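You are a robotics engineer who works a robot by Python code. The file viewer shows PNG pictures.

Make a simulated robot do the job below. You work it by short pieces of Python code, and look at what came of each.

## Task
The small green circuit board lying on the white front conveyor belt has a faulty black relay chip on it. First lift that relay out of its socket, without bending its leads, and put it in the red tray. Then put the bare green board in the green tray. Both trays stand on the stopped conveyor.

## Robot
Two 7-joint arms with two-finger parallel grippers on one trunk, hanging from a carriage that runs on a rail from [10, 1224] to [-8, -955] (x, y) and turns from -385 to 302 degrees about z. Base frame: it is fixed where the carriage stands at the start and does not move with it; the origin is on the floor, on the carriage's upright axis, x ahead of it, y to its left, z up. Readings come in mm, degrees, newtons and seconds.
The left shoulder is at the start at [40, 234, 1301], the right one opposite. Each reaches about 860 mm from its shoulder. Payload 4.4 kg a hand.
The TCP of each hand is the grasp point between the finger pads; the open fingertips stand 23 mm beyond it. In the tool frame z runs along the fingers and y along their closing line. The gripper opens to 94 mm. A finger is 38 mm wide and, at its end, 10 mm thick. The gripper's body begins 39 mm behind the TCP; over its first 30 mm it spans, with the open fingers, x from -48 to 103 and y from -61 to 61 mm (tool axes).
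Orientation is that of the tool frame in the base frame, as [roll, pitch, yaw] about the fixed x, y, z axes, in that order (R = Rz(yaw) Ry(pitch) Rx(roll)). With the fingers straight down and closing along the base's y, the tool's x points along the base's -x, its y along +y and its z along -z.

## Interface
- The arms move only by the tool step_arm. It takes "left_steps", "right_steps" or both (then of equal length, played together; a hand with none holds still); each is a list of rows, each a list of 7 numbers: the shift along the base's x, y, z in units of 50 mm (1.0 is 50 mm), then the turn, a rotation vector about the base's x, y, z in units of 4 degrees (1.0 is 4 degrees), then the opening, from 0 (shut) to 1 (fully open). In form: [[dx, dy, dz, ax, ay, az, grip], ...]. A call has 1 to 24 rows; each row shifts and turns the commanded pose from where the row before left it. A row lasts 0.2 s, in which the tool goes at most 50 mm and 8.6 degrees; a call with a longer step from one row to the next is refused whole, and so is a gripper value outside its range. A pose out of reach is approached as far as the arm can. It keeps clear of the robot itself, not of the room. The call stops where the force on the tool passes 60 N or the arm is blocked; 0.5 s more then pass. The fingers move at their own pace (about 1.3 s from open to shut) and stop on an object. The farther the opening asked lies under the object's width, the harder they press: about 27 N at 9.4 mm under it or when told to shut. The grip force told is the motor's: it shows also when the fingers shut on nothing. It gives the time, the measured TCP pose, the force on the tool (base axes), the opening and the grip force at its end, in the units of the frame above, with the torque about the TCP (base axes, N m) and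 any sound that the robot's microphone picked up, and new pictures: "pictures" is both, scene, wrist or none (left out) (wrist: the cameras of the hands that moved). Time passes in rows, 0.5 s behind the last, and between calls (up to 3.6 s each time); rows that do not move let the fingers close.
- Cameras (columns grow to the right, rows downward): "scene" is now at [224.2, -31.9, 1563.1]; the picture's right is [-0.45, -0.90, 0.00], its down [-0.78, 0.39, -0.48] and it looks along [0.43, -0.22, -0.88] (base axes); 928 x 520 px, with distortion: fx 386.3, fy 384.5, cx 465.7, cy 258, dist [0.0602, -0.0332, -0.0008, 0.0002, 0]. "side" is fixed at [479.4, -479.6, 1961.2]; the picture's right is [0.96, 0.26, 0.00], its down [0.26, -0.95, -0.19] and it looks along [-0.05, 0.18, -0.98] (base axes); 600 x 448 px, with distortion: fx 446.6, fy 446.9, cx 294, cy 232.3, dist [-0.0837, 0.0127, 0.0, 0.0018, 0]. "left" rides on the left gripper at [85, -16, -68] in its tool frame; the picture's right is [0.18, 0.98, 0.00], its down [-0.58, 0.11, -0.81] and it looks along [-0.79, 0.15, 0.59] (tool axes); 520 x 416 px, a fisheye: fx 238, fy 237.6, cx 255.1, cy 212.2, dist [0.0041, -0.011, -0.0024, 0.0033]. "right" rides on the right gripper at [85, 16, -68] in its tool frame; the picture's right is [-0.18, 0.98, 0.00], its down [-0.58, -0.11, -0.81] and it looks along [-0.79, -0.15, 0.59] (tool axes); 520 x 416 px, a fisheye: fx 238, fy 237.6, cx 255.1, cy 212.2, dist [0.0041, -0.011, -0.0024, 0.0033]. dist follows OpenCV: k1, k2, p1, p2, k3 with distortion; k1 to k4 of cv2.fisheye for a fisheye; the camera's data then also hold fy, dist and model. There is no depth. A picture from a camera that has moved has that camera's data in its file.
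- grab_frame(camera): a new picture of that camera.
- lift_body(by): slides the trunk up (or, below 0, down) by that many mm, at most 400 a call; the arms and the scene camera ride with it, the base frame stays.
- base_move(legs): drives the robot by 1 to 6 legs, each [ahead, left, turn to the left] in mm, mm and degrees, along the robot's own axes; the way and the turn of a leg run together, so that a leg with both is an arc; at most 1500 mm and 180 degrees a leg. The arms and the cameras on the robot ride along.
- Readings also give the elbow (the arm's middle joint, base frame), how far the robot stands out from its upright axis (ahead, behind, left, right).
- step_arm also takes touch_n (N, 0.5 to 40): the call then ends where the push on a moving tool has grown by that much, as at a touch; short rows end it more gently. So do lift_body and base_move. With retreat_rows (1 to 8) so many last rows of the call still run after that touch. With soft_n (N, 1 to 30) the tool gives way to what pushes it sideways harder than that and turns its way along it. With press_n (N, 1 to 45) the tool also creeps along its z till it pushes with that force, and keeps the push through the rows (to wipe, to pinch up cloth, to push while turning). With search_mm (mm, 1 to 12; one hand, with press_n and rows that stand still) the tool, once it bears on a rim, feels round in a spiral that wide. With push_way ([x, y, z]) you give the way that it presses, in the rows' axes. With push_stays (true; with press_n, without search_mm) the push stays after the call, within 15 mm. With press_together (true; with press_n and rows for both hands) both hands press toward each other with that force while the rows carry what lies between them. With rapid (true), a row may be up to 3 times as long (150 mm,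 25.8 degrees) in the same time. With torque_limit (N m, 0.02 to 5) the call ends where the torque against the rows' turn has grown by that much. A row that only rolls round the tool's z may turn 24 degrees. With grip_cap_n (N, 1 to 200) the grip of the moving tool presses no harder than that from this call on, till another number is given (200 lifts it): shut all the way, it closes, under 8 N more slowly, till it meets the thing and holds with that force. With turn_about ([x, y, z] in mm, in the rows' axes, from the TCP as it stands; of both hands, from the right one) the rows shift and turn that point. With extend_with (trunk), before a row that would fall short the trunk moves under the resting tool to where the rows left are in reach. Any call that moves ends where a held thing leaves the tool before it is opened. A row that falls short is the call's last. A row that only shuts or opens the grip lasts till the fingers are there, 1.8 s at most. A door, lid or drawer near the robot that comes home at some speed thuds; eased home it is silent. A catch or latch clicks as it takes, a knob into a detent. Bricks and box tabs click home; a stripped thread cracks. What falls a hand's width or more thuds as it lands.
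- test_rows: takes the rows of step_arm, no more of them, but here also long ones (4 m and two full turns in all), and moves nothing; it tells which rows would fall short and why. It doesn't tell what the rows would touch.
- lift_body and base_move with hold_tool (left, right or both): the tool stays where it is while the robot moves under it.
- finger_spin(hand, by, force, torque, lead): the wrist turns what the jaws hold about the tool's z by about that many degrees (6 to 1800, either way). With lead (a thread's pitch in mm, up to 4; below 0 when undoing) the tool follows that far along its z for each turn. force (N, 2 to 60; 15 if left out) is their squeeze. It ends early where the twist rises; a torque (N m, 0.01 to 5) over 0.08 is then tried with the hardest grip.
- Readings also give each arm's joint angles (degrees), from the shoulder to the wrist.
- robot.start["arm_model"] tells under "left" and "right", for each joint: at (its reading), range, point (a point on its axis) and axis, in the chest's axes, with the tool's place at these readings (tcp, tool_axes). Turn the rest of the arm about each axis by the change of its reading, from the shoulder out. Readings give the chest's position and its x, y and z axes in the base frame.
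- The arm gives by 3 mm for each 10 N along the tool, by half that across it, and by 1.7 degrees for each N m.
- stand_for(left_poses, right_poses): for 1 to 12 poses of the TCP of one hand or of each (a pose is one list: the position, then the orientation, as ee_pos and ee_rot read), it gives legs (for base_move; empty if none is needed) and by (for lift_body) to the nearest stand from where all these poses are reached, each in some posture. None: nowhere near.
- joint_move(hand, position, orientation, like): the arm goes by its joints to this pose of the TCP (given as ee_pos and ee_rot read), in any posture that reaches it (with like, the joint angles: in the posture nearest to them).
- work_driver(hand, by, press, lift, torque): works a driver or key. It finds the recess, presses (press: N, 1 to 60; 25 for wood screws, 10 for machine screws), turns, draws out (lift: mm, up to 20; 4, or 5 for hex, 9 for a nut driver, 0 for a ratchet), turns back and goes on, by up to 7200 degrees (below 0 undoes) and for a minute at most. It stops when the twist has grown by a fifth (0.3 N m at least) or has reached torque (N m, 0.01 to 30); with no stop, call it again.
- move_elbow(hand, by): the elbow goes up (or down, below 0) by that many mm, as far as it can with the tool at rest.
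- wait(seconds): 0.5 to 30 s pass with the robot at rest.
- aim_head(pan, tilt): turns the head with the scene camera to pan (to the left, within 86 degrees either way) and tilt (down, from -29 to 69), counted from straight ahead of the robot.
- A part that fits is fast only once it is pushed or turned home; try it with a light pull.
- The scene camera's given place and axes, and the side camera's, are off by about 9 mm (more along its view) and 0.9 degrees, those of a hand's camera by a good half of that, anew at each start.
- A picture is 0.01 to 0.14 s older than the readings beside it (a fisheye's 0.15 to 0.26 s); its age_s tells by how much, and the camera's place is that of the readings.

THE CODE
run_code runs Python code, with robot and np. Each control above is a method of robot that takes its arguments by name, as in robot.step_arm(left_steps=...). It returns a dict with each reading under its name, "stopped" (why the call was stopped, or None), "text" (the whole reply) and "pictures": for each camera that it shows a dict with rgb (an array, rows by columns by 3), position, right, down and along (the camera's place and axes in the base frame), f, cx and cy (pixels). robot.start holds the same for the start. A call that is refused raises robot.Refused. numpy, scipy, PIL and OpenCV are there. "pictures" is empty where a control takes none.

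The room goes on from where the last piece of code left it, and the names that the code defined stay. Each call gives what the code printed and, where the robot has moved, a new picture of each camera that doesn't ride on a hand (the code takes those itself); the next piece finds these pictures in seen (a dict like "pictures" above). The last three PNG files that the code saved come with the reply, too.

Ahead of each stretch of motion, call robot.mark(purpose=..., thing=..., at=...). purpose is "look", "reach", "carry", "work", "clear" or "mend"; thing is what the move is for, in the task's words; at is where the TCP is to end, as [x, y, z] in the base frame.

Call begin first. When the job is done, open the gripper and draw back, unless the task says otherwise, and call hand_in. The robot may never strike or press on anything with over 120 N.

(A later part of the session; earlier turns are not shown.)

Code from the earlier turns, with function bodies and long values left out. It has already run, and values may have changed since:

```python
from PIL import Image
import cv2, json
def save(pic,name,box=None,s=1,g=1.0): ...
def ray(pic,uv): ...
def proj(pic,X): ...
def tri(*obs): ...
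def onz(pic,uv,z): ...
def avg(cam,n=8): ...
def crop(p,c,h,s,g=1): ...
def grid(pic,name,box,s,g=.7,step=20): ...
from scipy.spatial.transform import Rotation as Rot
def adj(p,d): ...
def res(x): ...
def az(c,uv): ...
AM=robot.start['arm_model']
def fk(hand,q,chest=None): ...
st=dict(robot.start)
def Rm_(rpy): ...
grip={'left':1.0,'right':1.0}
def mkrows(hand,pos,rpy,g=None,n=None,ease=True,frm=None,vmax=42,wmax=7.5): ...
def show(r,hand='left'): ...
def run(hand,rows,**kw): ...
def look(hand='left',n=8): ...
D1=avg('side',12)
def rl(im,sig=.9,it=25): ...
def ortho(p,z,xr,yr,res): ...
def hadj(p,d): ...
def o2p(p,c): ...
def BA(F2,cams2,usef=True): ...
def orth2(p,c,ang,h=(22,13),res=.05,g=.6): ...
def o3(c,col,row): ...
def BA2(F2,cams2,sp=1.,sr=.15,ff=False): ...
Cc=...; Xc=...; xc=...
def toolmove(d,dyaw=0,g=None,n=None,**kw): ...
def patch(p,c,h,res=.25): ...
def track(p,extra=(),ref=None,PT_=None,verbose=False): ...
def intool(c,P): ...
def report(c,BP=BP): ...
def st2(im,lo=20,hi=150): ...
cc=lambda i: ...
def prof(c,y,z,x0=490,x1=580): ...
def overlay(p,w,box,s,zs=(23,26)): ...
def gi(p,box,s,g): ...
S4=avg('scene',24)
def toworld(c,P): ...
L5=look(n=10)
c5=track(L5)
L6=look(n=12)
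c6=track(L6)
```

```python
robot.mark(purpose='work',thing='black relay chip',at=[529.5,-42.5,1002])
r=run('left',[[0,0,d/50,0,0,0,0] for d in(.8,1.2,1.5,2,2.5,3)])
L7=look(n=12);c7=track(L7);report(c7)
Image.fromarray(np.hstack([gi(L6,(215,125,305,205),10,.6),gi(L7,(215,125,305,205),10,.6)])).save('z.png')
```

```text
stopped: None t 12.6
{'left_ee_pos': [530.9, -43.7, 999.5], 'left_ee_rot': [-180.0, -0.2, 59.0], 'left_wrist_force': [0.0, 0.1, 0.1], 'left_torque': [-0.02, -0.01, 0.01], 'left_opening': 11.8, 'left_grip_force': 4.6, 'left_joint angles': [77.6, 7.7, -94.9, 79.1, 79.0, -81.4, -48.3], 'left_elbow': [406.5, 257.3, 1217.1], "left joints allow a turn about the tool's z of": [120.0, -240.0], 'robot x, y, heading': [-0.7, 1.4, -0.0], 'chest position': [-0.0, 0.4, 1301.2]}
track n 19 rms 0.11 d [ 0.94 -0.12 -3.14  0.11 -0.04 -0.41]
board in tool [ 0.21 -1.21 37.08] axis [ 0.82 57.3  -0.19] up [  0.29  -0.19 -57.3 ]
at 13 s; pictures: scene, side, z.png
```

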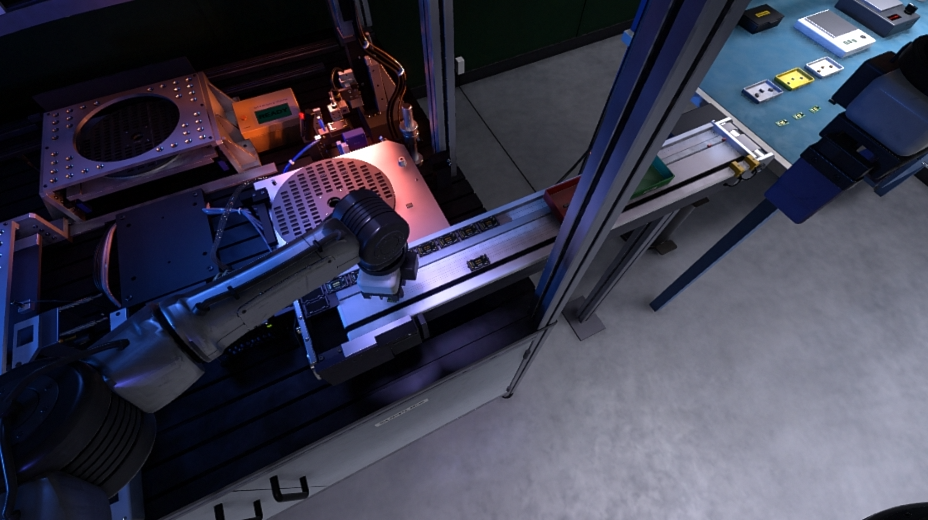

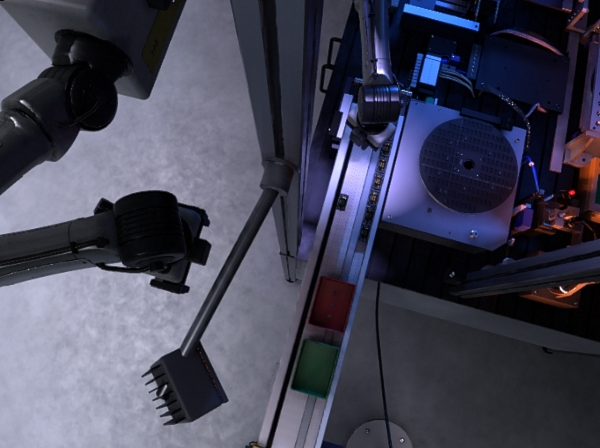

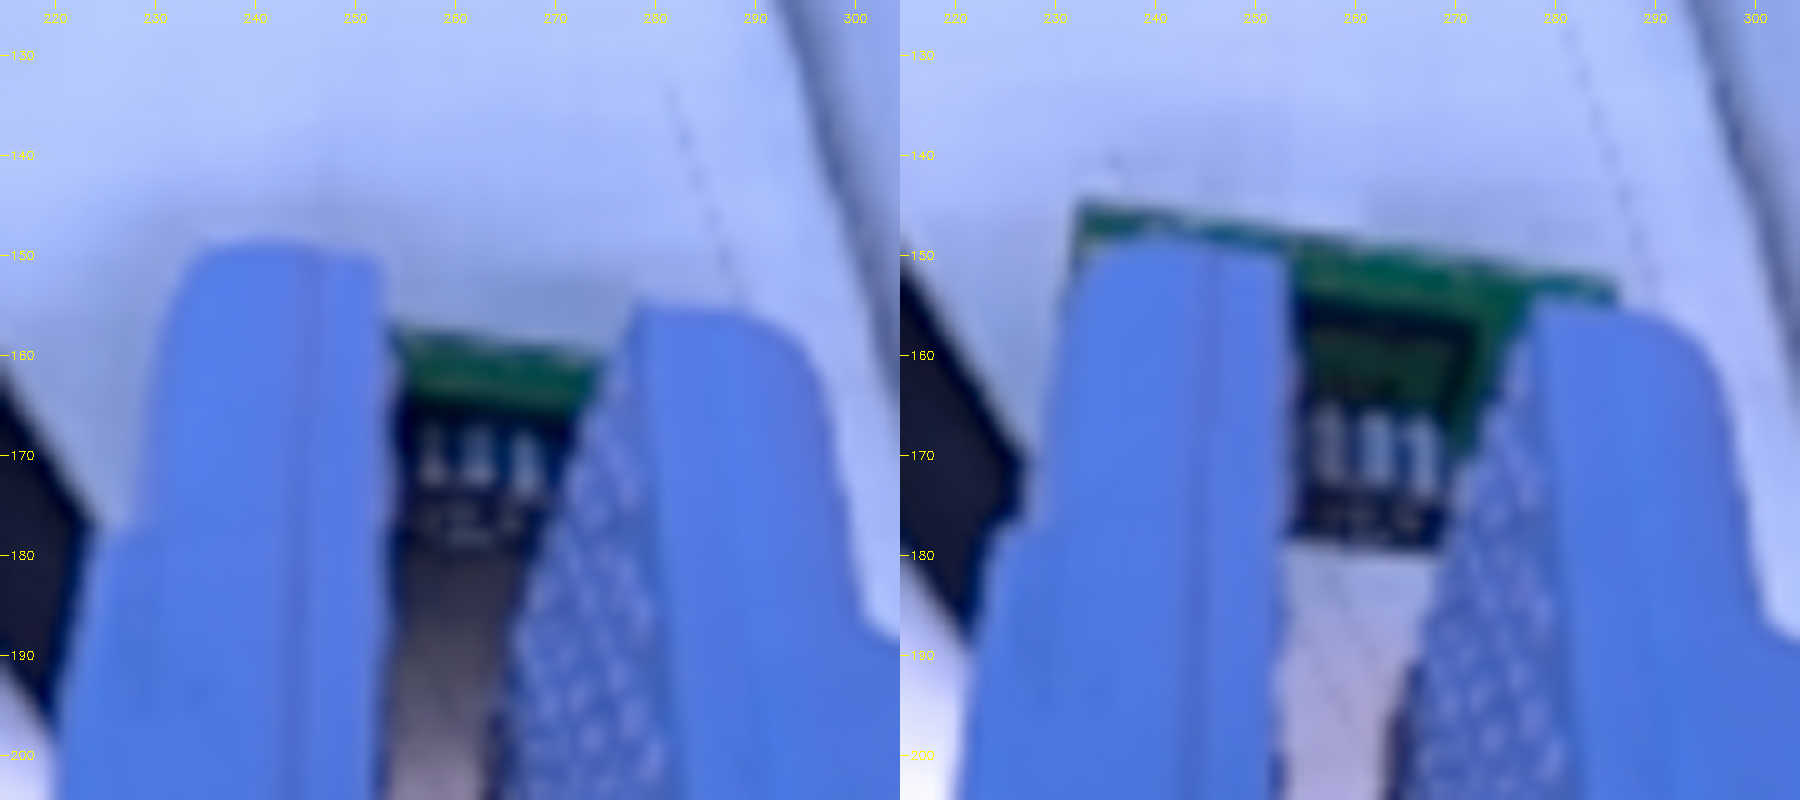

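```python
POST=np.array([[396,-330],[446,-277]])
def dbox(p): return np.linalg.norm(np.maximum(0,np.maximum(POST[0]-p[...,:2],p[...,:2]-POST[1])),axis=-1)
def chest(y,h,z=1301): return (np.array([y*.0083,y,z]),Rm_([0,0,h]).as_matrix())
rng=np.array(AM['left']['range'])
def ik(pos,rpy,ch,q0,it=40):
    q=np.array(q0,float);Rg=Rm_(rpy).as_matrix()
    for i in range(it):
        t,R_,p,a=fk('left',q,ch);e=np.r_[(np.array(pos)-t)/300,Rot.from_matrix(Rg@R_.T).as_rotvec()]
        if np.linalg.norm(e)<1e-4:break
        J=np.vstack([np.cross(a,t-p).T/300,a.T]);dq=J.T@np.linalg.solve(J@J.T+1e-4*np.eye(6),e)
        dq=np.degrees(dq);dq*=min(1,8/abs(dq).max());q=np.clip(q+dq,rng[:,0],rng[:,1])
    return q,np.linalg.norm(e)*300
def clear(q,ch):
    t,R_,p,a=fk('left',q,ch);s=np.linspace(0,1,12)[:,None]
    ua=(dbox(p[1]+(p[3]-p[1])*s)-65).min();el=dbox(p[3])-75
    fa=min((dbox(p[3]+(p[4]-p[3])*s)-60).min(),(dbox(p[4]+(p[5]-p[4])*s)-52).min())
    hb=dbox(t+np.array([[x_,y_,-60] for x_,y_ in((-48,-65),(-48,65),(48,65),(48,-65),(-48,0),(0,65),(0,-65),(110,-35),(110,5))])@R_.T).min()
    return np.array([ua,el,fa,hb])
qn=np.array(st['left_joint angles']);out=[]
for h in(-30,-40,-50,-60,-70):
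  for y in(-100,-150,-200,-250,-300,-350):
    q=qn.copy();q,_=ik([560,-60,1060],[180,0,59],chest(0,0),q)
    for s in np.linspace(0,1,8):q,e0=ik([560,-60,1060],[180,0,59],chest(y*s,h*s),q)
    ch=chest(y,h);qb=q.copy();cl=np.full(4,1e3)
    for yy in np.linspace(-60,-555,10):q,e1=ik([560,yy,1060],[180,0,90],ch,q);cl=np.minimum(cl,clear(q,ch))
    q,e1=ik([550,-555,995],[180,0,90],ch,q);cl=np.minimum(cl,clear(q,ch))
    if e1<1:print(h,y,'err',round(e0),'qb',qb.round(),'elb',fk('left',qb,ch)[2][3].round(),'| q',q.round(),fk('left',q,ch)[2][3].round(),cl.round())
ims=[]
for c in (adj(D1,xc[6:12]),adj(S4,xc[:6]),c7):
    im=ortho(c,0,(-1500,1000),(-1800,1000),4)
    xs=np.arange(-1500,1000,4);ys=np.arange(-1800,1000,4);Y,X=np.meshgrid(ys,xs);V=np.stack([X,Y,0*X],-1)-c['position'];cs=V@c['along']/np.linalg.norm(V,axis=2)
    im[cs<(.3 if c['model']=='fisheye' else .55)]=0;im=np.clip(im,0,255).astype(np.uint8)
    cv2.circle(im,((1800-200)//4,1500//4),660//4,(255,0,0),1);ims.append(im)
Image.fromarray(np.hstack(ims)).save('z.png')
```

```text
-30 -200 err 0 qb [ 80.  76. -92. 117.  82. -81. -49.] elb [ 429.  234. 1280.] | q [ 77.  -6. -91.  36.  82. -80. -17.] [ 426. -259. 1219.] [-47. -57. -60.  49.]
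-30 -250 err 0 qb [ 80.  83. -93. 118.  83. -79. -56.] elb [ 397.  216. 1286.] | q [ 77.   6. -92.  56.  81. -80.  -9.] [ 471. -244. 1217.] [-23. -33. -23.  49.]
-30 -300 err 0 qb [ 79.  90. -93. 117.  84. -78. -63.] elb [ 364.  192. 1293.] | q [ 77.  15. -93.  70.  80. -80.  -4.] [ 495. -239. 1218.] [-12. -13.  -0.  49.]
-30 -350 err 0 qb [ 79.  96. -93. 115.  85. -77. -71.] elb [ 332.  161. 1300.] | q [ 77.  23. -93.  80.  80. -80.  -2.] [ 509. -237. 1220.] [-12.  -0.  13.  49.]
-40 -150 err 0 qb [ 79.  85. -93. 123.  82. -79. -42.] elb [ 467.  247. 1287.] | q [ 78.   1. -91.  36.  83. -79. -14.] [ 442. -253. 1220.] [-41. -51. -50.  49.]
-40 -200 err 0 qb [ 79.  92. -93. 124.  82. -78. -49.] elb [ 432.  232. 1296.] | q [ 78.  13. -92.  57.  82. -80.  -5.] [ 491. -240. 1220.] [ -7. -16.  -4.  49.]
-40 -250 err 0 qb [ 78. 100. -94. 123.  83. -76. -57.] elb [ 396.  211. 1305.] | q [ 77.  22. -93.  71.  81. -79.  -0.] [ 519. -236. 1222.] [ 2.  9. 22. 49.]
-40 -300 err 0 qb [ 78. 106. -95. 122.  84. -74. -65.] elb [ 361.  182. 1314.] | q [ 77.  30. -93.  82.  80. -79.   3.] [ 536. -235. 1224.] [-2. 24. 37. 49.]
-40 -350 err 0 qb [ 77. 112. -96. 119.  86. -73. -73.] elb [ 328.  148. 1322.] | q [ 77.  38. -94.  91.  79. -79.   5.] [ 545. -236. 1227.] [-13.  32.  45.  49.]
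-50 -100 err 0 qb [ 78.  93. -93. 127.  81. -78. -36.] elb [ 500.  253. 1297.] | q [ 78.   8. -90.  35.  85. -79. -12.] [ 454. -249. 1222.] [-36. -46. -39.  49.]
-50 -150 err 0 qb [ 77. 101. -94. 128.  82. -76. -43.] elb [ 465.  241. 1308.] | q [ 78.  20. -92.  57.  83. -79.  -2.] [ 507. -238. 1223.] [ 2. -2. 11. 49.]
-50 -200 err 0 qb [ 77. 109. -95. 128.  82. -73. -51.] elb [ 426.  222. 1319.] | q [ 78.  29. -93.  72.  82. -78.   3.] [ 537. -236. 1226.] [11. 25. 39. 49.]
-50 -250 err 0 qb [ 76. 116. -97. 127.  83. -71. -59.] elb [ 387.  196. 1329.] | q [ 77.  37. -93.  83.  81. -78.   7.] [ 557. -236. 1230.] [ 6. 43. 56. 49.]
-50 -300 err 0 qb [ 76. 122. -98. 124.  85. -70. -68.] elb [ 351.  163. 1337.] | q [ 77.  45. -94.  92.  80. -77.   9.] [ 568. -238. 1234.] [-6. 53. 62. 49.]
-50 -350 err 0 qb [ 76. 127. -99. 121.  87. -68. -78.] elb [ 319.  125. 1343.] | q [ 76.  52. -94. 100.  79. -77.  10.] [ 573. -239. 1238.] [-24.  57.  59.  49.]
-60 -100 err 0 qb [ 76. 109. -95. 131.  81. -73. -38.] elb [ 491.  244. 1321.] | q [ 78.  28. -91.  57.  85. -78.  -0.] [ 518. -237. 1227.] [10.  7. 20. 49.]
-60 -150 err 0 qb [ 76. 117. -97. 132.  82. -71. -46.] elb [ 452.  228. 1333.] | q [ 78.  37. -93.  72.  84. -77.   6.] [ 550. -237. 1232.] [19. 37. 50. 49.]
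-60 -200 err 0 qb [ 75. 125. -99. 131.  83. -69. -55.] elb [ 411.  204. 1344.] | q [ 78.  45. -94.  83.  83. -76.   9.] [ 571. -239. 1237.] [12. 56. 62. 49.]
-60 -250 err 0 qb [  75.  132. -101.  128.   84.  -67.  -64.] elb [ 372.  173. 1353.] | q [ 77.  53. -95.  93.  81. -76.  12.] [ 585. -241. 1243.] [-2. 68. 62. 49.]
-60 -300 err 0 qb [  75.  137. -102.  125.   86.  -65.  -74.] elb [ 336.  135. 1359.] | q [ 76.  60. -95. 101.  80. -75.  13.] [ 592. -244. 1248.] [-21.  74.  62.  49.]
-60 -350 err 0 qb [  76.  142. -104.  120.   89.  -65.  -84.] elb [ 307.   93. 1362.] | q [ 75.  67. -96. 109.  78. -74.  13.] [ 592. -246. 1254.] [-44.  75.  58.  49.]
-70 -100 err 0 qb [ 75. 126. -99. 134.  81. -68. -42.] elb [ 472.  229. 1347.] | q [ 78.  45. -93.  71.  86. -76.   7.] [ 556. -238. 1238.] [23. 42. 56. 49.]
-70 -150 err 0 qb [  74.  133. -101.  133.   82.  -66.  -51.] elb [ 430.  207. 1359.] | q [ 78.  53. -95.  83.  84. -75.  11.] [ 579. -241. 1245.] [17. 63. 62. 49.]
-70 -200 err 0 qb [  74.  140. -104.  131.   84.  -64.  -61.] elb [ 389.  178. 1368.] | q [ 77.  60. -96.  93.  83. -74.  14.] [ 594. -245. 1252.] [ 1. 77. 62. 49.]
-70 -250 err 0 qb [  74.  147. -106.  128.   86.  -63.  -71.] elb [ 352.  141. 1373.] | q [ 77.  68. -96. 102.  81. -73.  15.] [ 603. -249. 1258.] [-18.  84.  62.  49.]
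-70 -300 err 10 qb [  63.  147. -109.  123.   93.  -50.  -81.] elb [ 354.   75. 1427.] | q [ 56.  75. -74. 109.  76. -77.  15.] [ 601. -242. 1236.] [-38.  84.  61.  49.]
-70 -350 err 13 qb [  56.  147. -113.  117.  103.  -41.  -95.] elb [ 359.    9. 1459.] | q [ 31.  80. -50. 115.  74. -77.  14.] [ 595. -241. 1237.] [-65.  79.  57.  49.]
at 13 s; pictures: none, as the robot has not moved
```

```python
Image.fromarray(cv2.resize(np.hstack(ims),None,fx=.85,fy=.85)).save('s.png')
def lean(yaw,a): return (Rm_([180,0,yaw])*Rot.from_euler('y',a,degrees=True))
Rb=lean(149.5,22);print(Rb.as_euler('xyz',degrees=True),Rb.as_matrix().round(2))
def poseC(corner,yaw,a):
    R_=lean(yaw,a);return np.array(corner)-R_.apply([-19,0,24]),R_.as_euler('xyz',degrees=True)
for h in(-40,-50,-55,-60,-70):
  for y in(0,-50,-100,-150,-200):
    q,_=ik([545,-60,1050],[180,0,59],chest(0,0),qn)
    for s in np.linspace(0,1,8):q,e0=ik([545,-60,1050],[180,0,59],chest(y*s,h*s),q)
    ch=chest(y,h);cl=np.full(4,1e3)
    for yy in np.linspace(-60,-430,8):q,e1=ik([565,yy,1050],[180,0,75],ch,q);cl=np.minimum(cl,clear(q,ch))
    q,e1=ik([560,-430,1000],[180,0,75],ch,q);cl=np.minimum(cl,clear(q,ch));qr=q
    for s in np.linspace(0,1,8):q,e2=ik(*poseC([560-25*s,-430+387*s,1030-72*s],75+74.5*s,22*s),ch,q)
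    qb=q;c2=np.full(4,1e3)
    for s in np.linspace(0,1,10):q,e3=ik(*poseC([555,-43-507*s,1020],149.5+75*min(1,1.5*s),22),ch,q);c2=np.minimum(c2,clear(q,ch))
    q,e3=ik(*poseC([555,-550,968],224.5,22),ch,q);c2=np.minimum(c2,clear(q,ch))
    if max(e1,e2,e3)<1:print(h,y,'red',cl.round(),'qb',qb.round(),'| q',q.round(),fk('left',q,ch)[2][3].round(),c2.round())
```

```text
[180.  -22.  149.5] [[-0.8   0.51 -0.32]
 [ 0.47  0.86  0.19]
 [ 0.37  0.   -0.93]]
-40 -150 red [119. 111.  62.  44.] qb [ 71.  79. -96. 113.  92. -84.  43.] | q [ 76.   8. -88.  40. 101. -70. 112.] [ 471. -217. 1211.] [  0. -10.  -6.  24.]
-40 -200 red [116. 118.  66.  44.] qb [ 71.  85. -98. 115.  91. -83.  38.] | q [ 76.  19. -90.  58. 100. -68. 119.] [ 509. -204. 1213.] [28. 21. 29. 24.]
-50 -100 red [128. 121.  67.  44.] qb [ 69.  86. -97. 117.  93. -80.  49.] | q [ 76.  15. -88.  41. 102. -69. 115.] [ 488. -211. 1214.] [13.  3. 10. 24.]
-50 -150 red [124. 129.  67.  44.] qb [  69.   93. -100.  119.   92.  -78.   43.] | q [ 76.  26. -90.  60. 101. -66. 123.] [ 528. -200. 1216.] [41. 37. 46. 24.]
-50 -200 red [111. 133.  67.  44.] qb [  69.  100. -102.  119.   91.  -77.   37.] | q [ 76.  35. -91.  73.  99. -64. 127.] [ 551. -197. 1221.] [44. 57. 66. 24.]
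-55 -50 red [129. 119.  67.  44.] qb [ 68.  86. -97. 118.  94. -78.  53.] | q [ 76.  10. -86.  25. 104. -70. 109.] [ 454. -225. 1216.] [-12. -22. -22.  24.]
-55 -100 red [130. 130.  67.  44.] qb [ 68.  94. -99. 120.  93. -77.  48.] | q [ 76.  25. -89.  52. 102. -66. 121.] [ 518. -203. 1216.] [38. 29. 37. 24.]
-55 -150 red [120. 136.  67.  44.] qb [  68.  100. -102.  121.   92.  -75.   42.] | q [ 76.  35. -90.  67. 100. -64. 126.] [ 549. -198. 1221.] [49. 55. 63. 24.]
-55 -200 red [103. 138.  67.  44.] qb [  69.  107. -105.  121.   91.  -74.   35.] | q [ 75.  43. -91.  78.  99. -62. 130.] [ 568. -197. 1226.] [45. 71. 79. 24.]
-60 -50 red [134. 128.  67.  44.] qb [ 68.  94. -99. 120.  94. -75.  53.] | q [ 76.  23. -87.  41. 103. -67. 117.] [ 499. -208. 1216.] [22. 12. 19. 24.]
-60 -100 red [129. 137.  67.  44.] qb [  68.  101. -102.  122.   93.  -74.   47.] | q [ 76.  34. -89.  60. 102. -64. 125.] [ 541. -199. 1220.] [51. 48. 57. 24.]
-60 -150 red [114. 142.  67.  44.] qb [  68.  108. -105.  123.   92.  -72.   41.] | q [ 75.  43. -91.  73. 100. -62. 129.] [ 566. -197. 1226.] [53. 69. 78. 24.]
-60 -200 red [ 94. 143.  67.  44.] qb [  69.  114. -108.  122.   91.  -71.   34.] | q [ 75.  51. -92.  84.  99. -60. 132.] [ 582. -198. 1232.] [43. 82. 91. 24.]
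-70 0 red [137. 131.  67.  44.] qb [  67.  101. -101.  122.   96.  -71.   55.] | q [ 76.  31. -87.  40. 105. -66. 118.] [ 502. -207. 1219.] [25. 15. 22. 24.]
-70 -50 red [132. 141.  67.  44.] qb [  68.  108. -105.  124.   94.  -69.   50.] | q [ 75.  42. -89.  60. 103. -63. 126.] [ 548. -199. 1225.] [55. 53. 62. 24.]
-70 -100 red [117. 146.  67.  44.] qb [  68.  115. -109.  125.   93.  -68.   44.] | q [ 74.  51. -90.  73. 101. -60. 130.] [ 575. -198. 1232.] [58. 76. 85. 24.]
-70 -150 red [ 97. 148.  67.  44.] qb [  69.  122. -113.  124.   91.  -67.   36.] | q [ 73.  59. -90.  84.  99. -58. 133.] [ 592. -199. 1238.] [47. 90. 95. 24.]
-70 -200 red [ 69. 145.  67.  44.] qb [  69.  128. -116.  122.   91.  -66.   29.] | q [ 72.  67. -91.  93.  98. -57. 135.] [ 601. -202. 1246.] [29. 98. 95. 24.]
at 13 s; pictures: s.png
```

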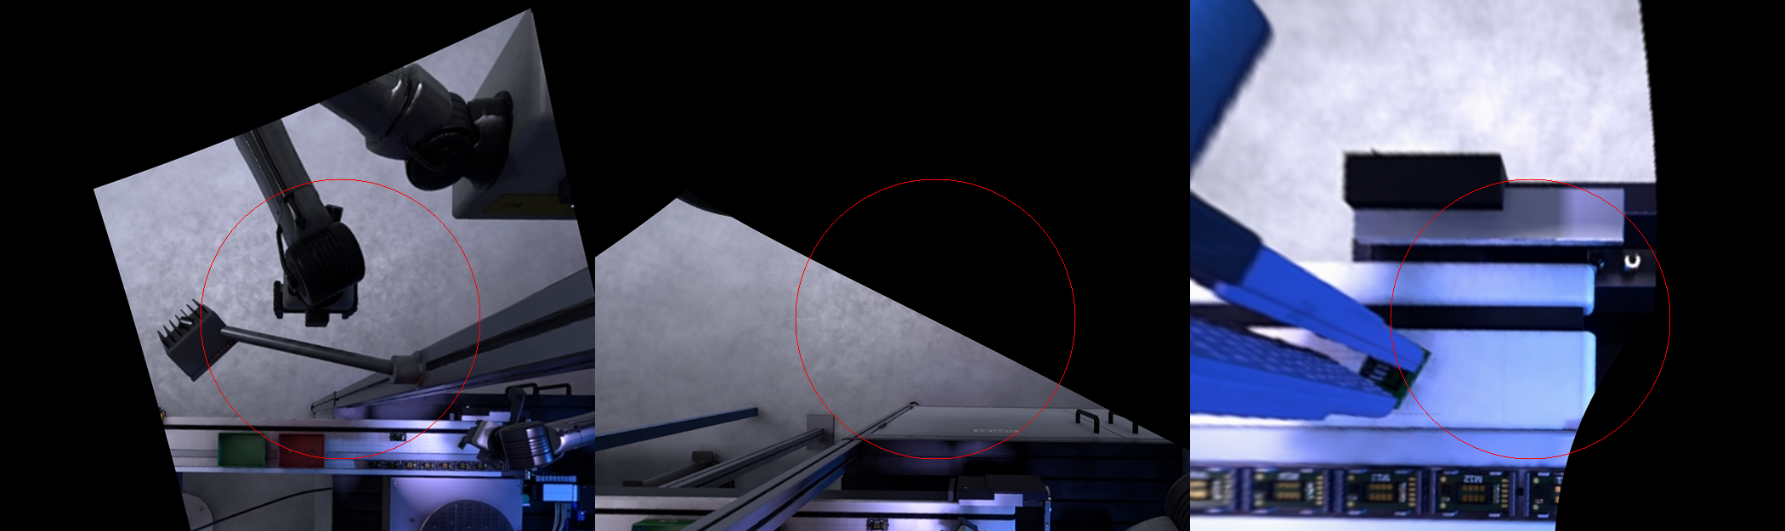

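```python
robot.mark(purpose='carry',thing='black relay chip',at=[560,-430,1000])
r=run('left',mkrows('left',[536,-52,1048],[180,0,59],n=5))
L8=look(n=12);c8=track(L8);report(c8)
Image.fromarray(gi(L8,(205,90,315,205),10,.6)).save('z.png')
if 11<st['left_opening']<13:
    r=robot.base_move(legs=[[0,0,-60],[116.4,-68.4,0]],hold_tool='left');st.update(r);print(r['text'])
    L9=look(n=8);grid(L9,'l.png',(0,0,520,416),2,g=.8)
```

```text
stopped: None t 14.0
{'left_ee_pos': [535.5, -50.8, 1049.9], 'left_ee_rot': [-180.0, 0.4, 59.0], 'left_wrist_force': [0.5, -0.7, 0.1], 'left_torque': [0.0, 0.03, -0.02], 'left_opening': 11.8, 'left_grip_force': 4.4, 'left_joint angles': [81.0, 7.3, -91.8, 79.7, 82.0, -85.3, -48.1], 'left_elbow': [411.9, 251.9, 1242.4], "left joints allow a turn about the tool's z of": [120.0, -220.0], 'robot x, y, heading': [-0.7, 1.4, -0.0], 'chest position': [-0.1, 0.4, 1301.2]}
track n 18 rms 0.15 d [ 2.7   1.47 -2.27  0.05 -0.07 -0.51]
board in tool [ 4.36 -9.46 85.87] axis [ 0.9  57.3  -0.07] up [ -0.31  -0.07 -57.3 ]
t: 25.9
left_ee_pos: [534.6, -52.4, 1049.5]
left_ee_rot: [-179.8, 0.2, 58.7]
left_wrist_force: [-0.2, -0.2, -0.6]
left_torque: [-0.05, -0.01, 0.01]
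left_opening: 11.8
left_grip_force: 5.0
left_joint angles: [72.0, 117.9, -98.1, 135.6, 78.6, -67.3, -41.0]
left_elbow: [455.4, 237.3, 1343.9]
right_ee_pos: [-233.2, -600.3, 1307.2]
right_ee_rot: [179.9, 0.1, 119.1]
right_wrist_force: [-0.4, 0.6, 0.2]
right_torque: [-0.01, 0.0, -0.02]
right_opening: 93.9
right_grip_force: 0.2
right_joint angles: [22.9, 120.5, -9.4, 128.5, 121.7, -84.7, 28.3]
right_elbow: [-492.3, -400.8, 1486.7]
trunk travel left (down, up): [-438.0, 332.0]
robot x, y, heading: [2.8, -134.4, -61.1]
stands out: [348.0, 178.0, 645.0, 644.0]
chest position: [-1.4, -134.6, 1300.8]
chest axes: [[0.4863, -0.8738, -0.0001], [0.8738, 0.4863, -0.0006], [0.0006, 0.0002, 1.0]]
head pan, tilt: [-26.4, 61.0]
at 26 s; pictures: scene, side, z.png, l.png
```

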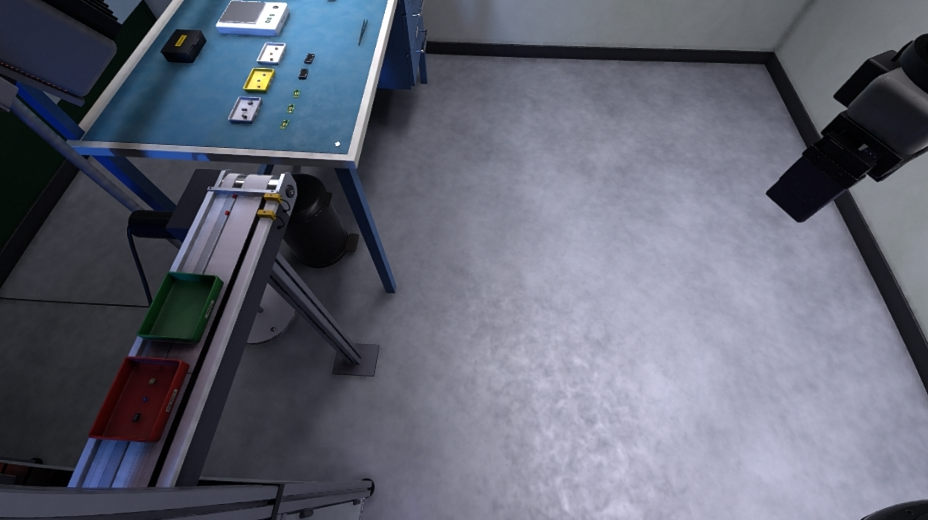

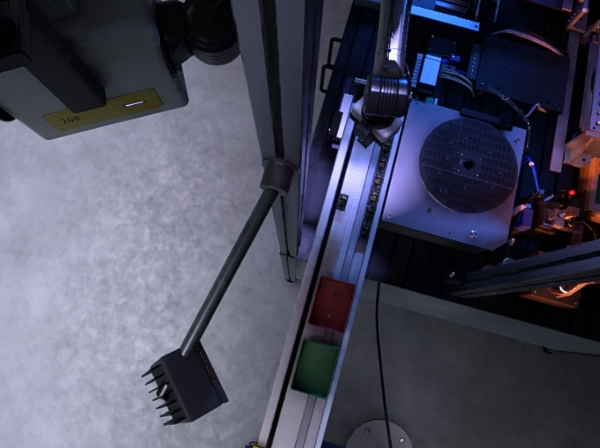

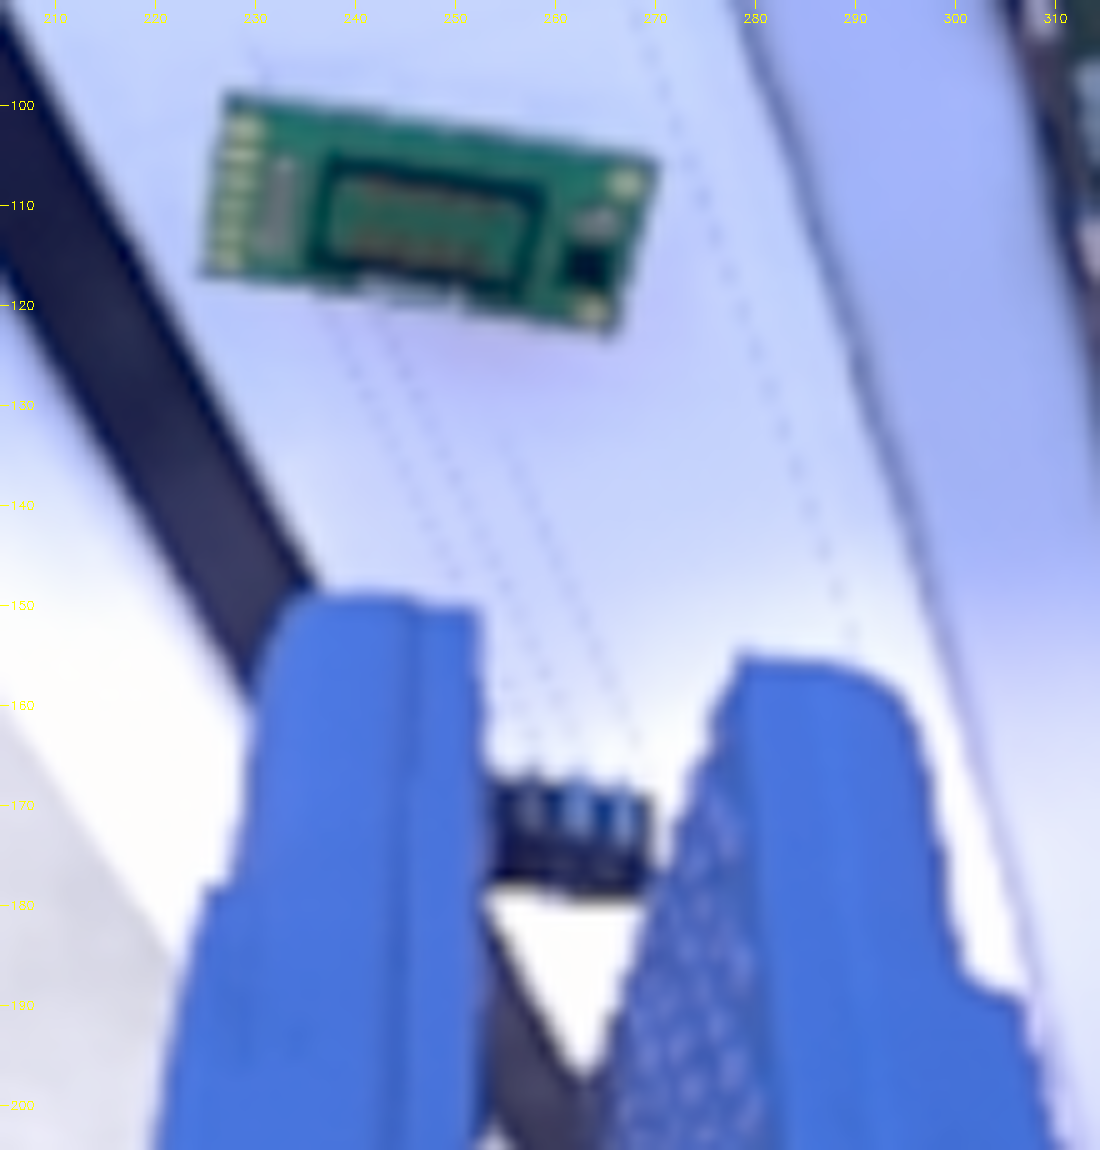

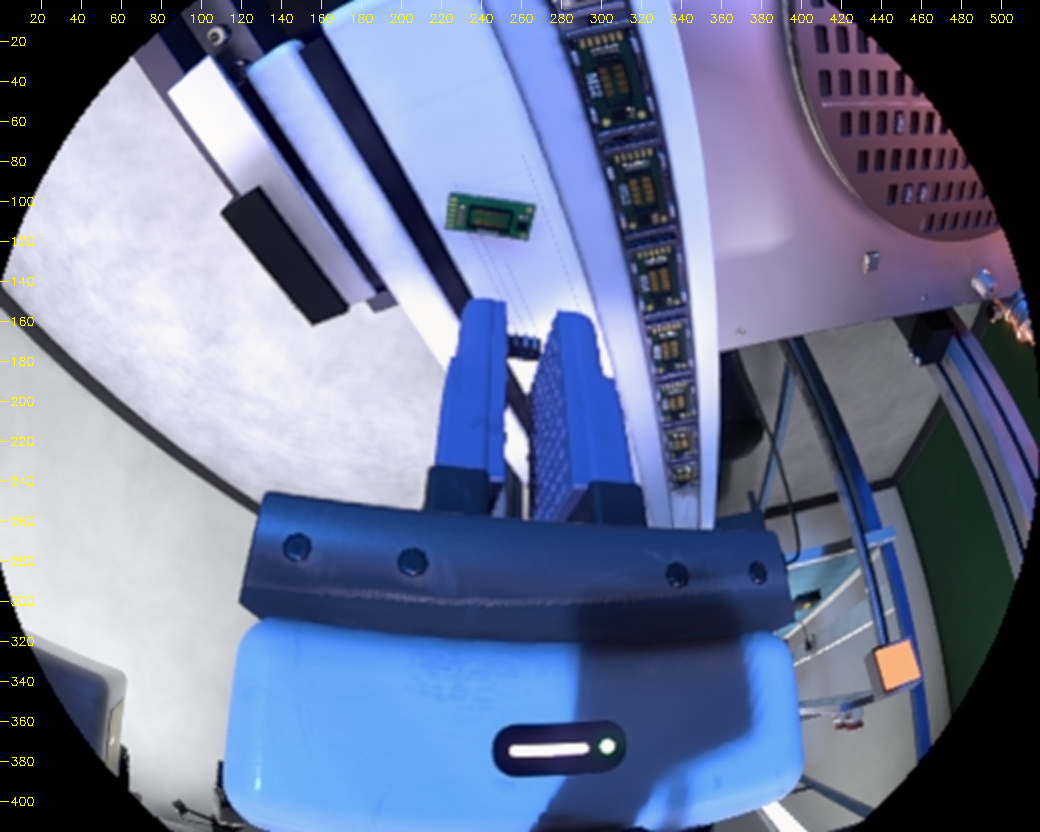

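```python
S9=avg('scene',16);D9=avg('side',16)
Rh=Rm_([0,0,-60.9]).as_matrix()
cS9=adj(S9,np.r_[Rh@xc[:3],Rh@xc[3:6]]);cD=adj(D9,xc[6:12])
Image.fromarray(gi(S9,(70,260,250,460),6,.55)).save('s.png')
ims=[ortho(c,963,(480,620),(-660,-350),.25) for c in (cS9,cD,Cc['R'])]
Image.fromarray((255*(np.clip(np.vstack(ims),0,255)/255)**.55).astype(np.uint8)).save('z.png')
print({n:Xc[n].round(1).tolist() for n in('r1','r3','redFL','redFR','greenNR','greenFR','tcorner')},cS9['position'])
c9=track(L9);report(c9);print(toworld(c9,[0,0,0]),st['left_ee_pos'])
```

```text
{'r1': [551.2, -406.7, 967.6], 'r3': [550.5, -457.4, 967.7], 'redFL': [588.1, -378.2, 989.4], 'redFR': [588.3, -485.6, 985.9], 'greenNR': [509.1, -625.0, 981.6], 'greenFR': [584.3, -626.8, 986.0], 'tcorner': [396.5, -329.6, 793.5]} [  88.43783382 -351.81047537 1568.04811728]
track n 18 rms 0.17 d [ 3.81 -0.67  0.87  0.01 -0.16 -0.55]
board in tool [  5.27 -11.72  88.64] axis [ 1.27 57.29 -0.18] up [ -0.19  -0.18 -57.3 ]
[[ 538.66761044  -51.81391068 1047.70926048]] [534.6, -52.4, 1049.5]
at 26 s; pictures: s.png, z.png
```

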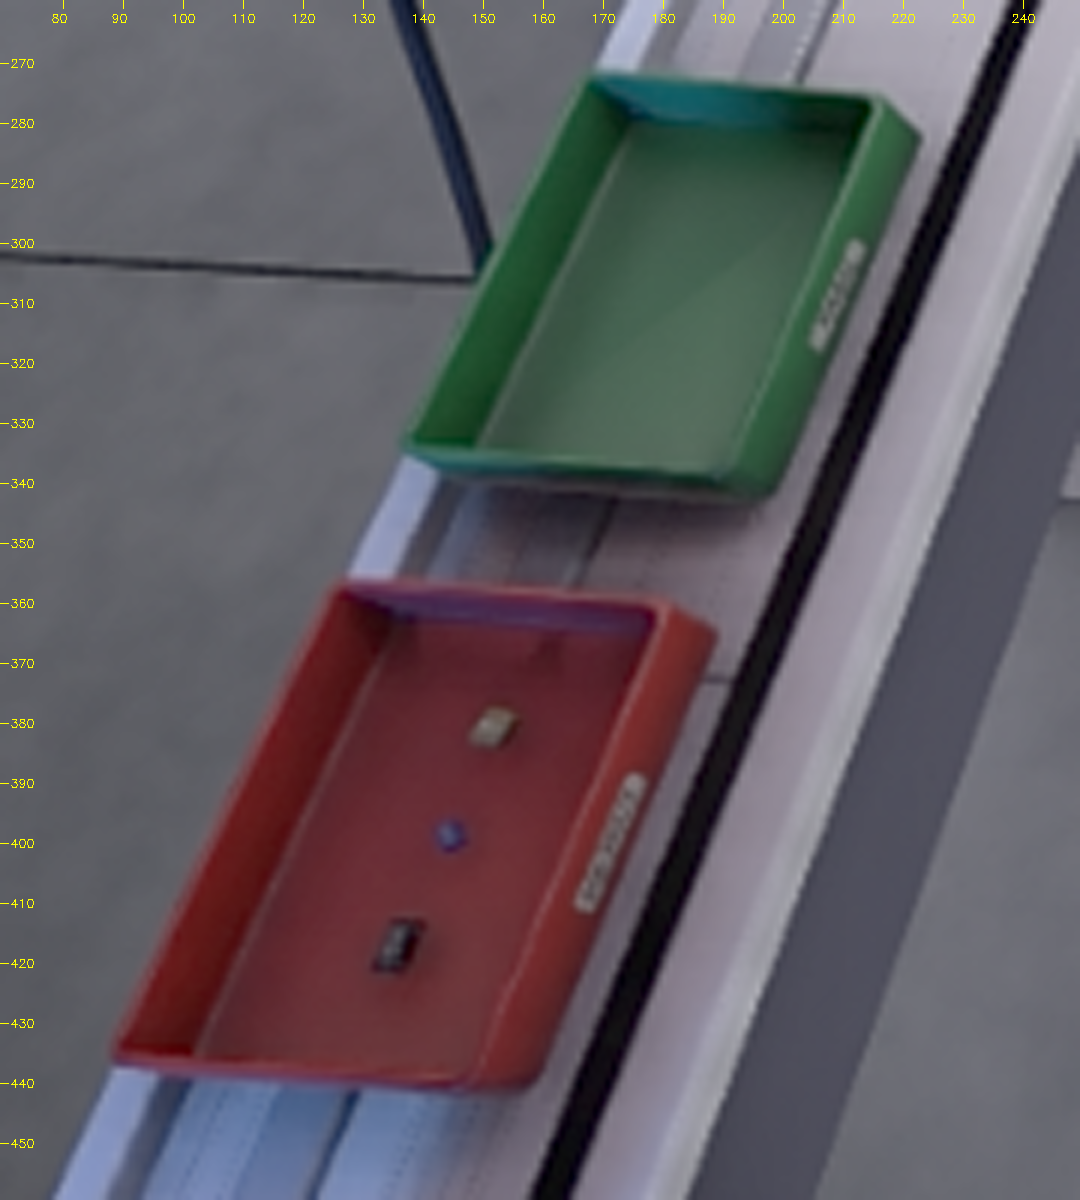

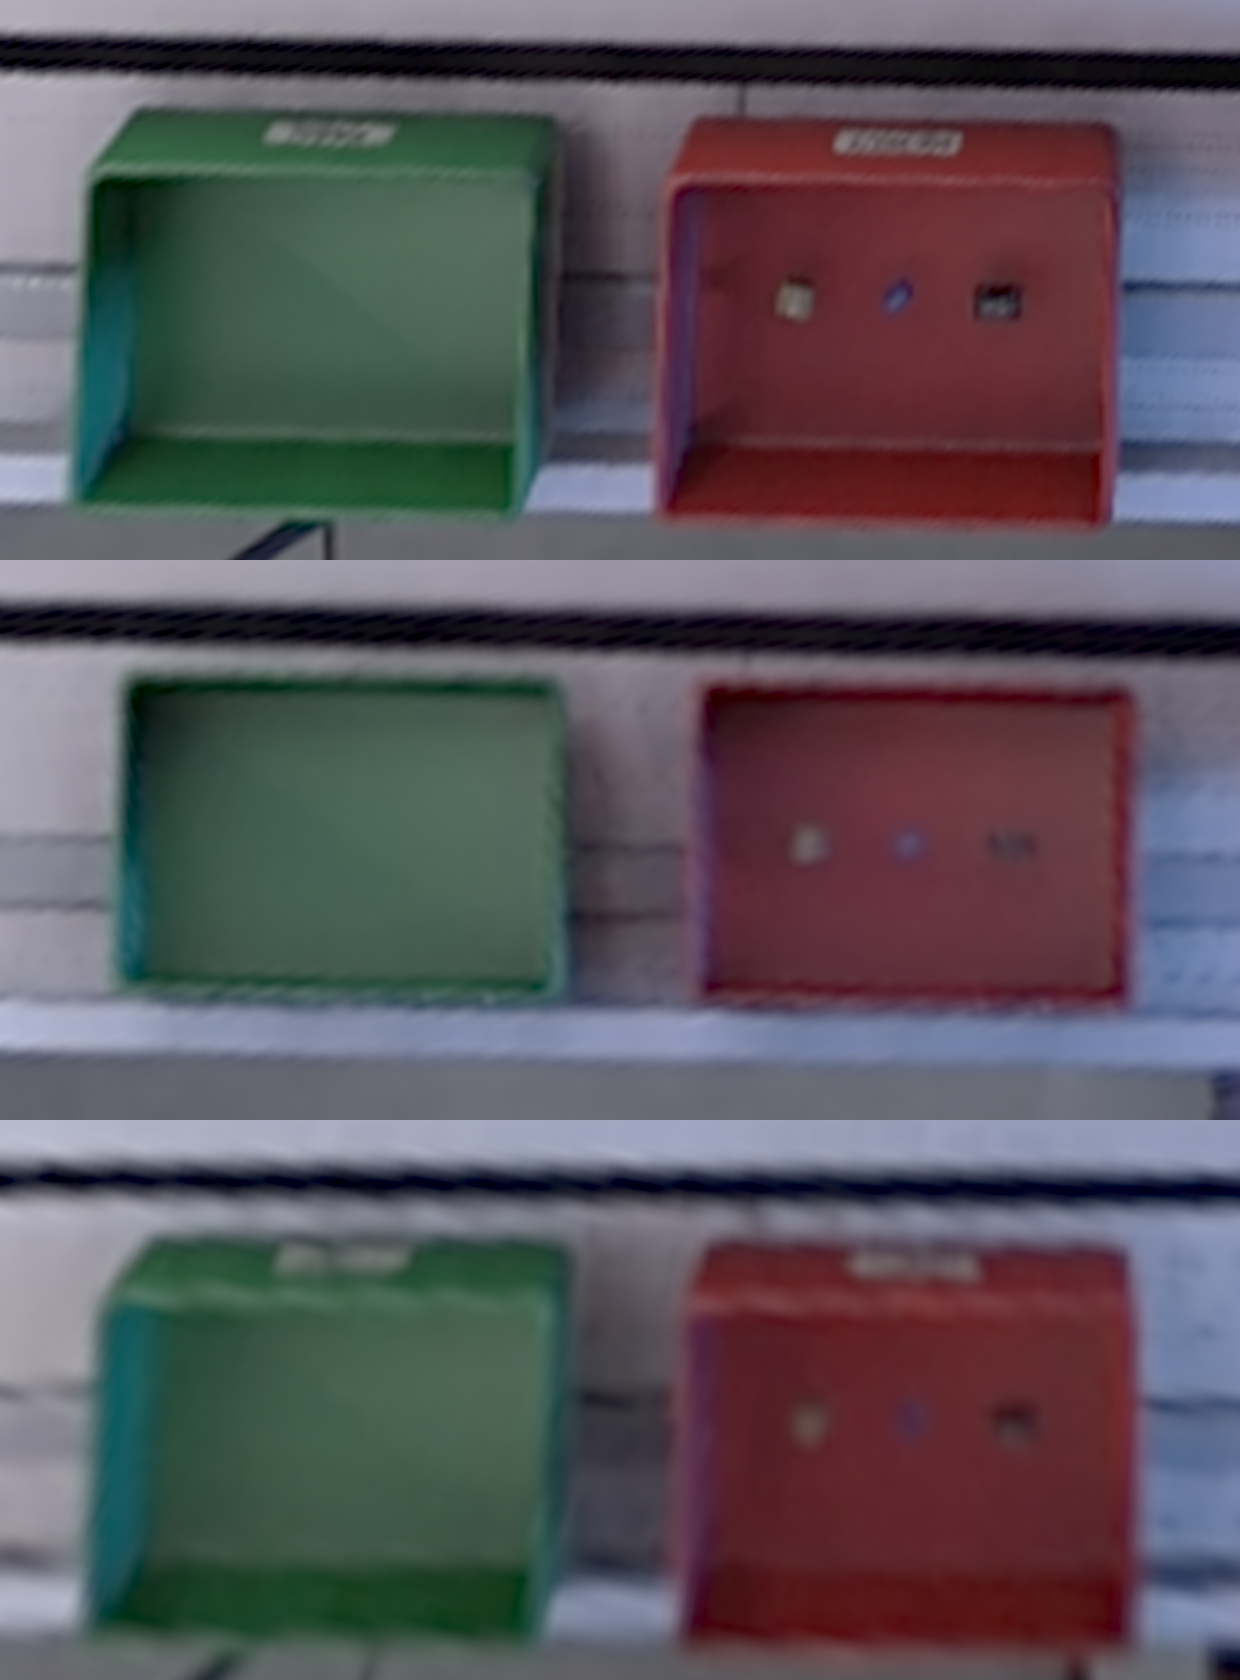

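```python
def path(points,n,g=None,prof='smooth'):
    # Bezier through position control points, slerp over given (fraction, rpy) keys
    ctrl,keys=points
    from scipy.spatial.transform import Slerp
    from math import comb
    P=np.array([st['left_ee_pos']]+list(ctrl),float);m=len(P)-1
    u=np.linspace(0,1,400);B=sum(comb(m,i)*(u**i*(1-u)**(m-i))[:,None]*P[i] for i in range(m+1))
    L=np.r_[0,np.cumsum(np.linalg.norm(np.diff(B,axis=0),axis=1))];L/=L[-1]
    t=np.linspace(0,1,n+1)
    v=np.minimum(1,np.minimum((np.arange(n)+.6)/3.2,(n-np.arange(n)-.4)/3.2));s=np.r_[0,np.cumsum(v)]/v.sum();s=np.clip(s,0,1)
    X=np.stack([np.interp(s,L,B[:,i]) for i in range(3)],1)
    Rs=Slerp([0]+[k[0] for k in keys],Rot.from_euler('xyz',[st['left_ee_rot']]+[k[1] for k in keys],degrees=True))(s)
    g0=grip['left'];g=g0 if g is None else g
    rows=[list((X[i+1]-X[i])/50)+list((Rs[i+1]*Rs[i].inv()).as_rotvec(degrees=True)/4)+[g0+(g-g0)*float(np.clip(2*t[i+1]-.6,0,1))] for i in range(n)]
    ch=(np.array(st['chest position'])+[3.5,0,0],np.array(st['chest axes']).T);q=np.array(st['left_joint angles']);cl=np.full(4,1e3)
    for i in range(1,n+1):q,e_=ik(X[i]+[3.5,0,0],Rs[i].as_euler('xyz',degrees=True),ch,q);cl=np.minimum(cl,clear(q,ch))
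    A=np.array(rows);print('max step',(np.linalg.norm(A[:,:3],axis=1).max()*50).round(1),(np.linalg.norm(A[:,3:6],axis=1).max()*4).round(1),'clear',cl.round(),'q',q.round(),'elbow',fk('left',q,ch)[2][3].round())
    tx=robot.test_rows(left_steps=A.tolist())['text'];print(tx)
    return rows,tx.startswith('every') and cl.min()>25
rows,ok=path(([[562,-200,1052],[562,-380,1052],[559,-433,1032]],[(.6,[180,0,89]),(1,[180,0,89])]),14)
if ok:
    r=run('left',rows)
    L10=look(n=16);grid(L10,'l.png',(0,0,520,416),3,g=.6)
```

```text
max step 34.9 4.6 clear [120. 146.  64.  44.] q [ 78.  56. -91.  96.  82. -80.  10.] elbow [ 595. -113. 1253.]
every row is in reach
stopped: None t 29.2
{'left_ee_pos': [556.7, -432.5, 1031.1], 'left_ee_rot': [180.0, 0.1, 89.0], 'left_wrist_force': [0.6, 0.1, 0.5], 'left_torque': [-0.01, -0.03, 0.01], 'left_opening': 11.8, 'left_grip_force': 4.1, 'left_joint angles': [77.7, 56.2, -90.2, 96.1, 82.0, -80.5, 10.4], 'left_elbow': [587.7, -110.8, 1252.3], "left joints allow a turn about the tool's z of": [180.0, -160.0], 'robot x, y, heading': [2.8, -134.3, -61.1], 'chest position': [-2.1, -133.7, 1300.7]}
at 29 s; pictures: scene, side, l.png
```

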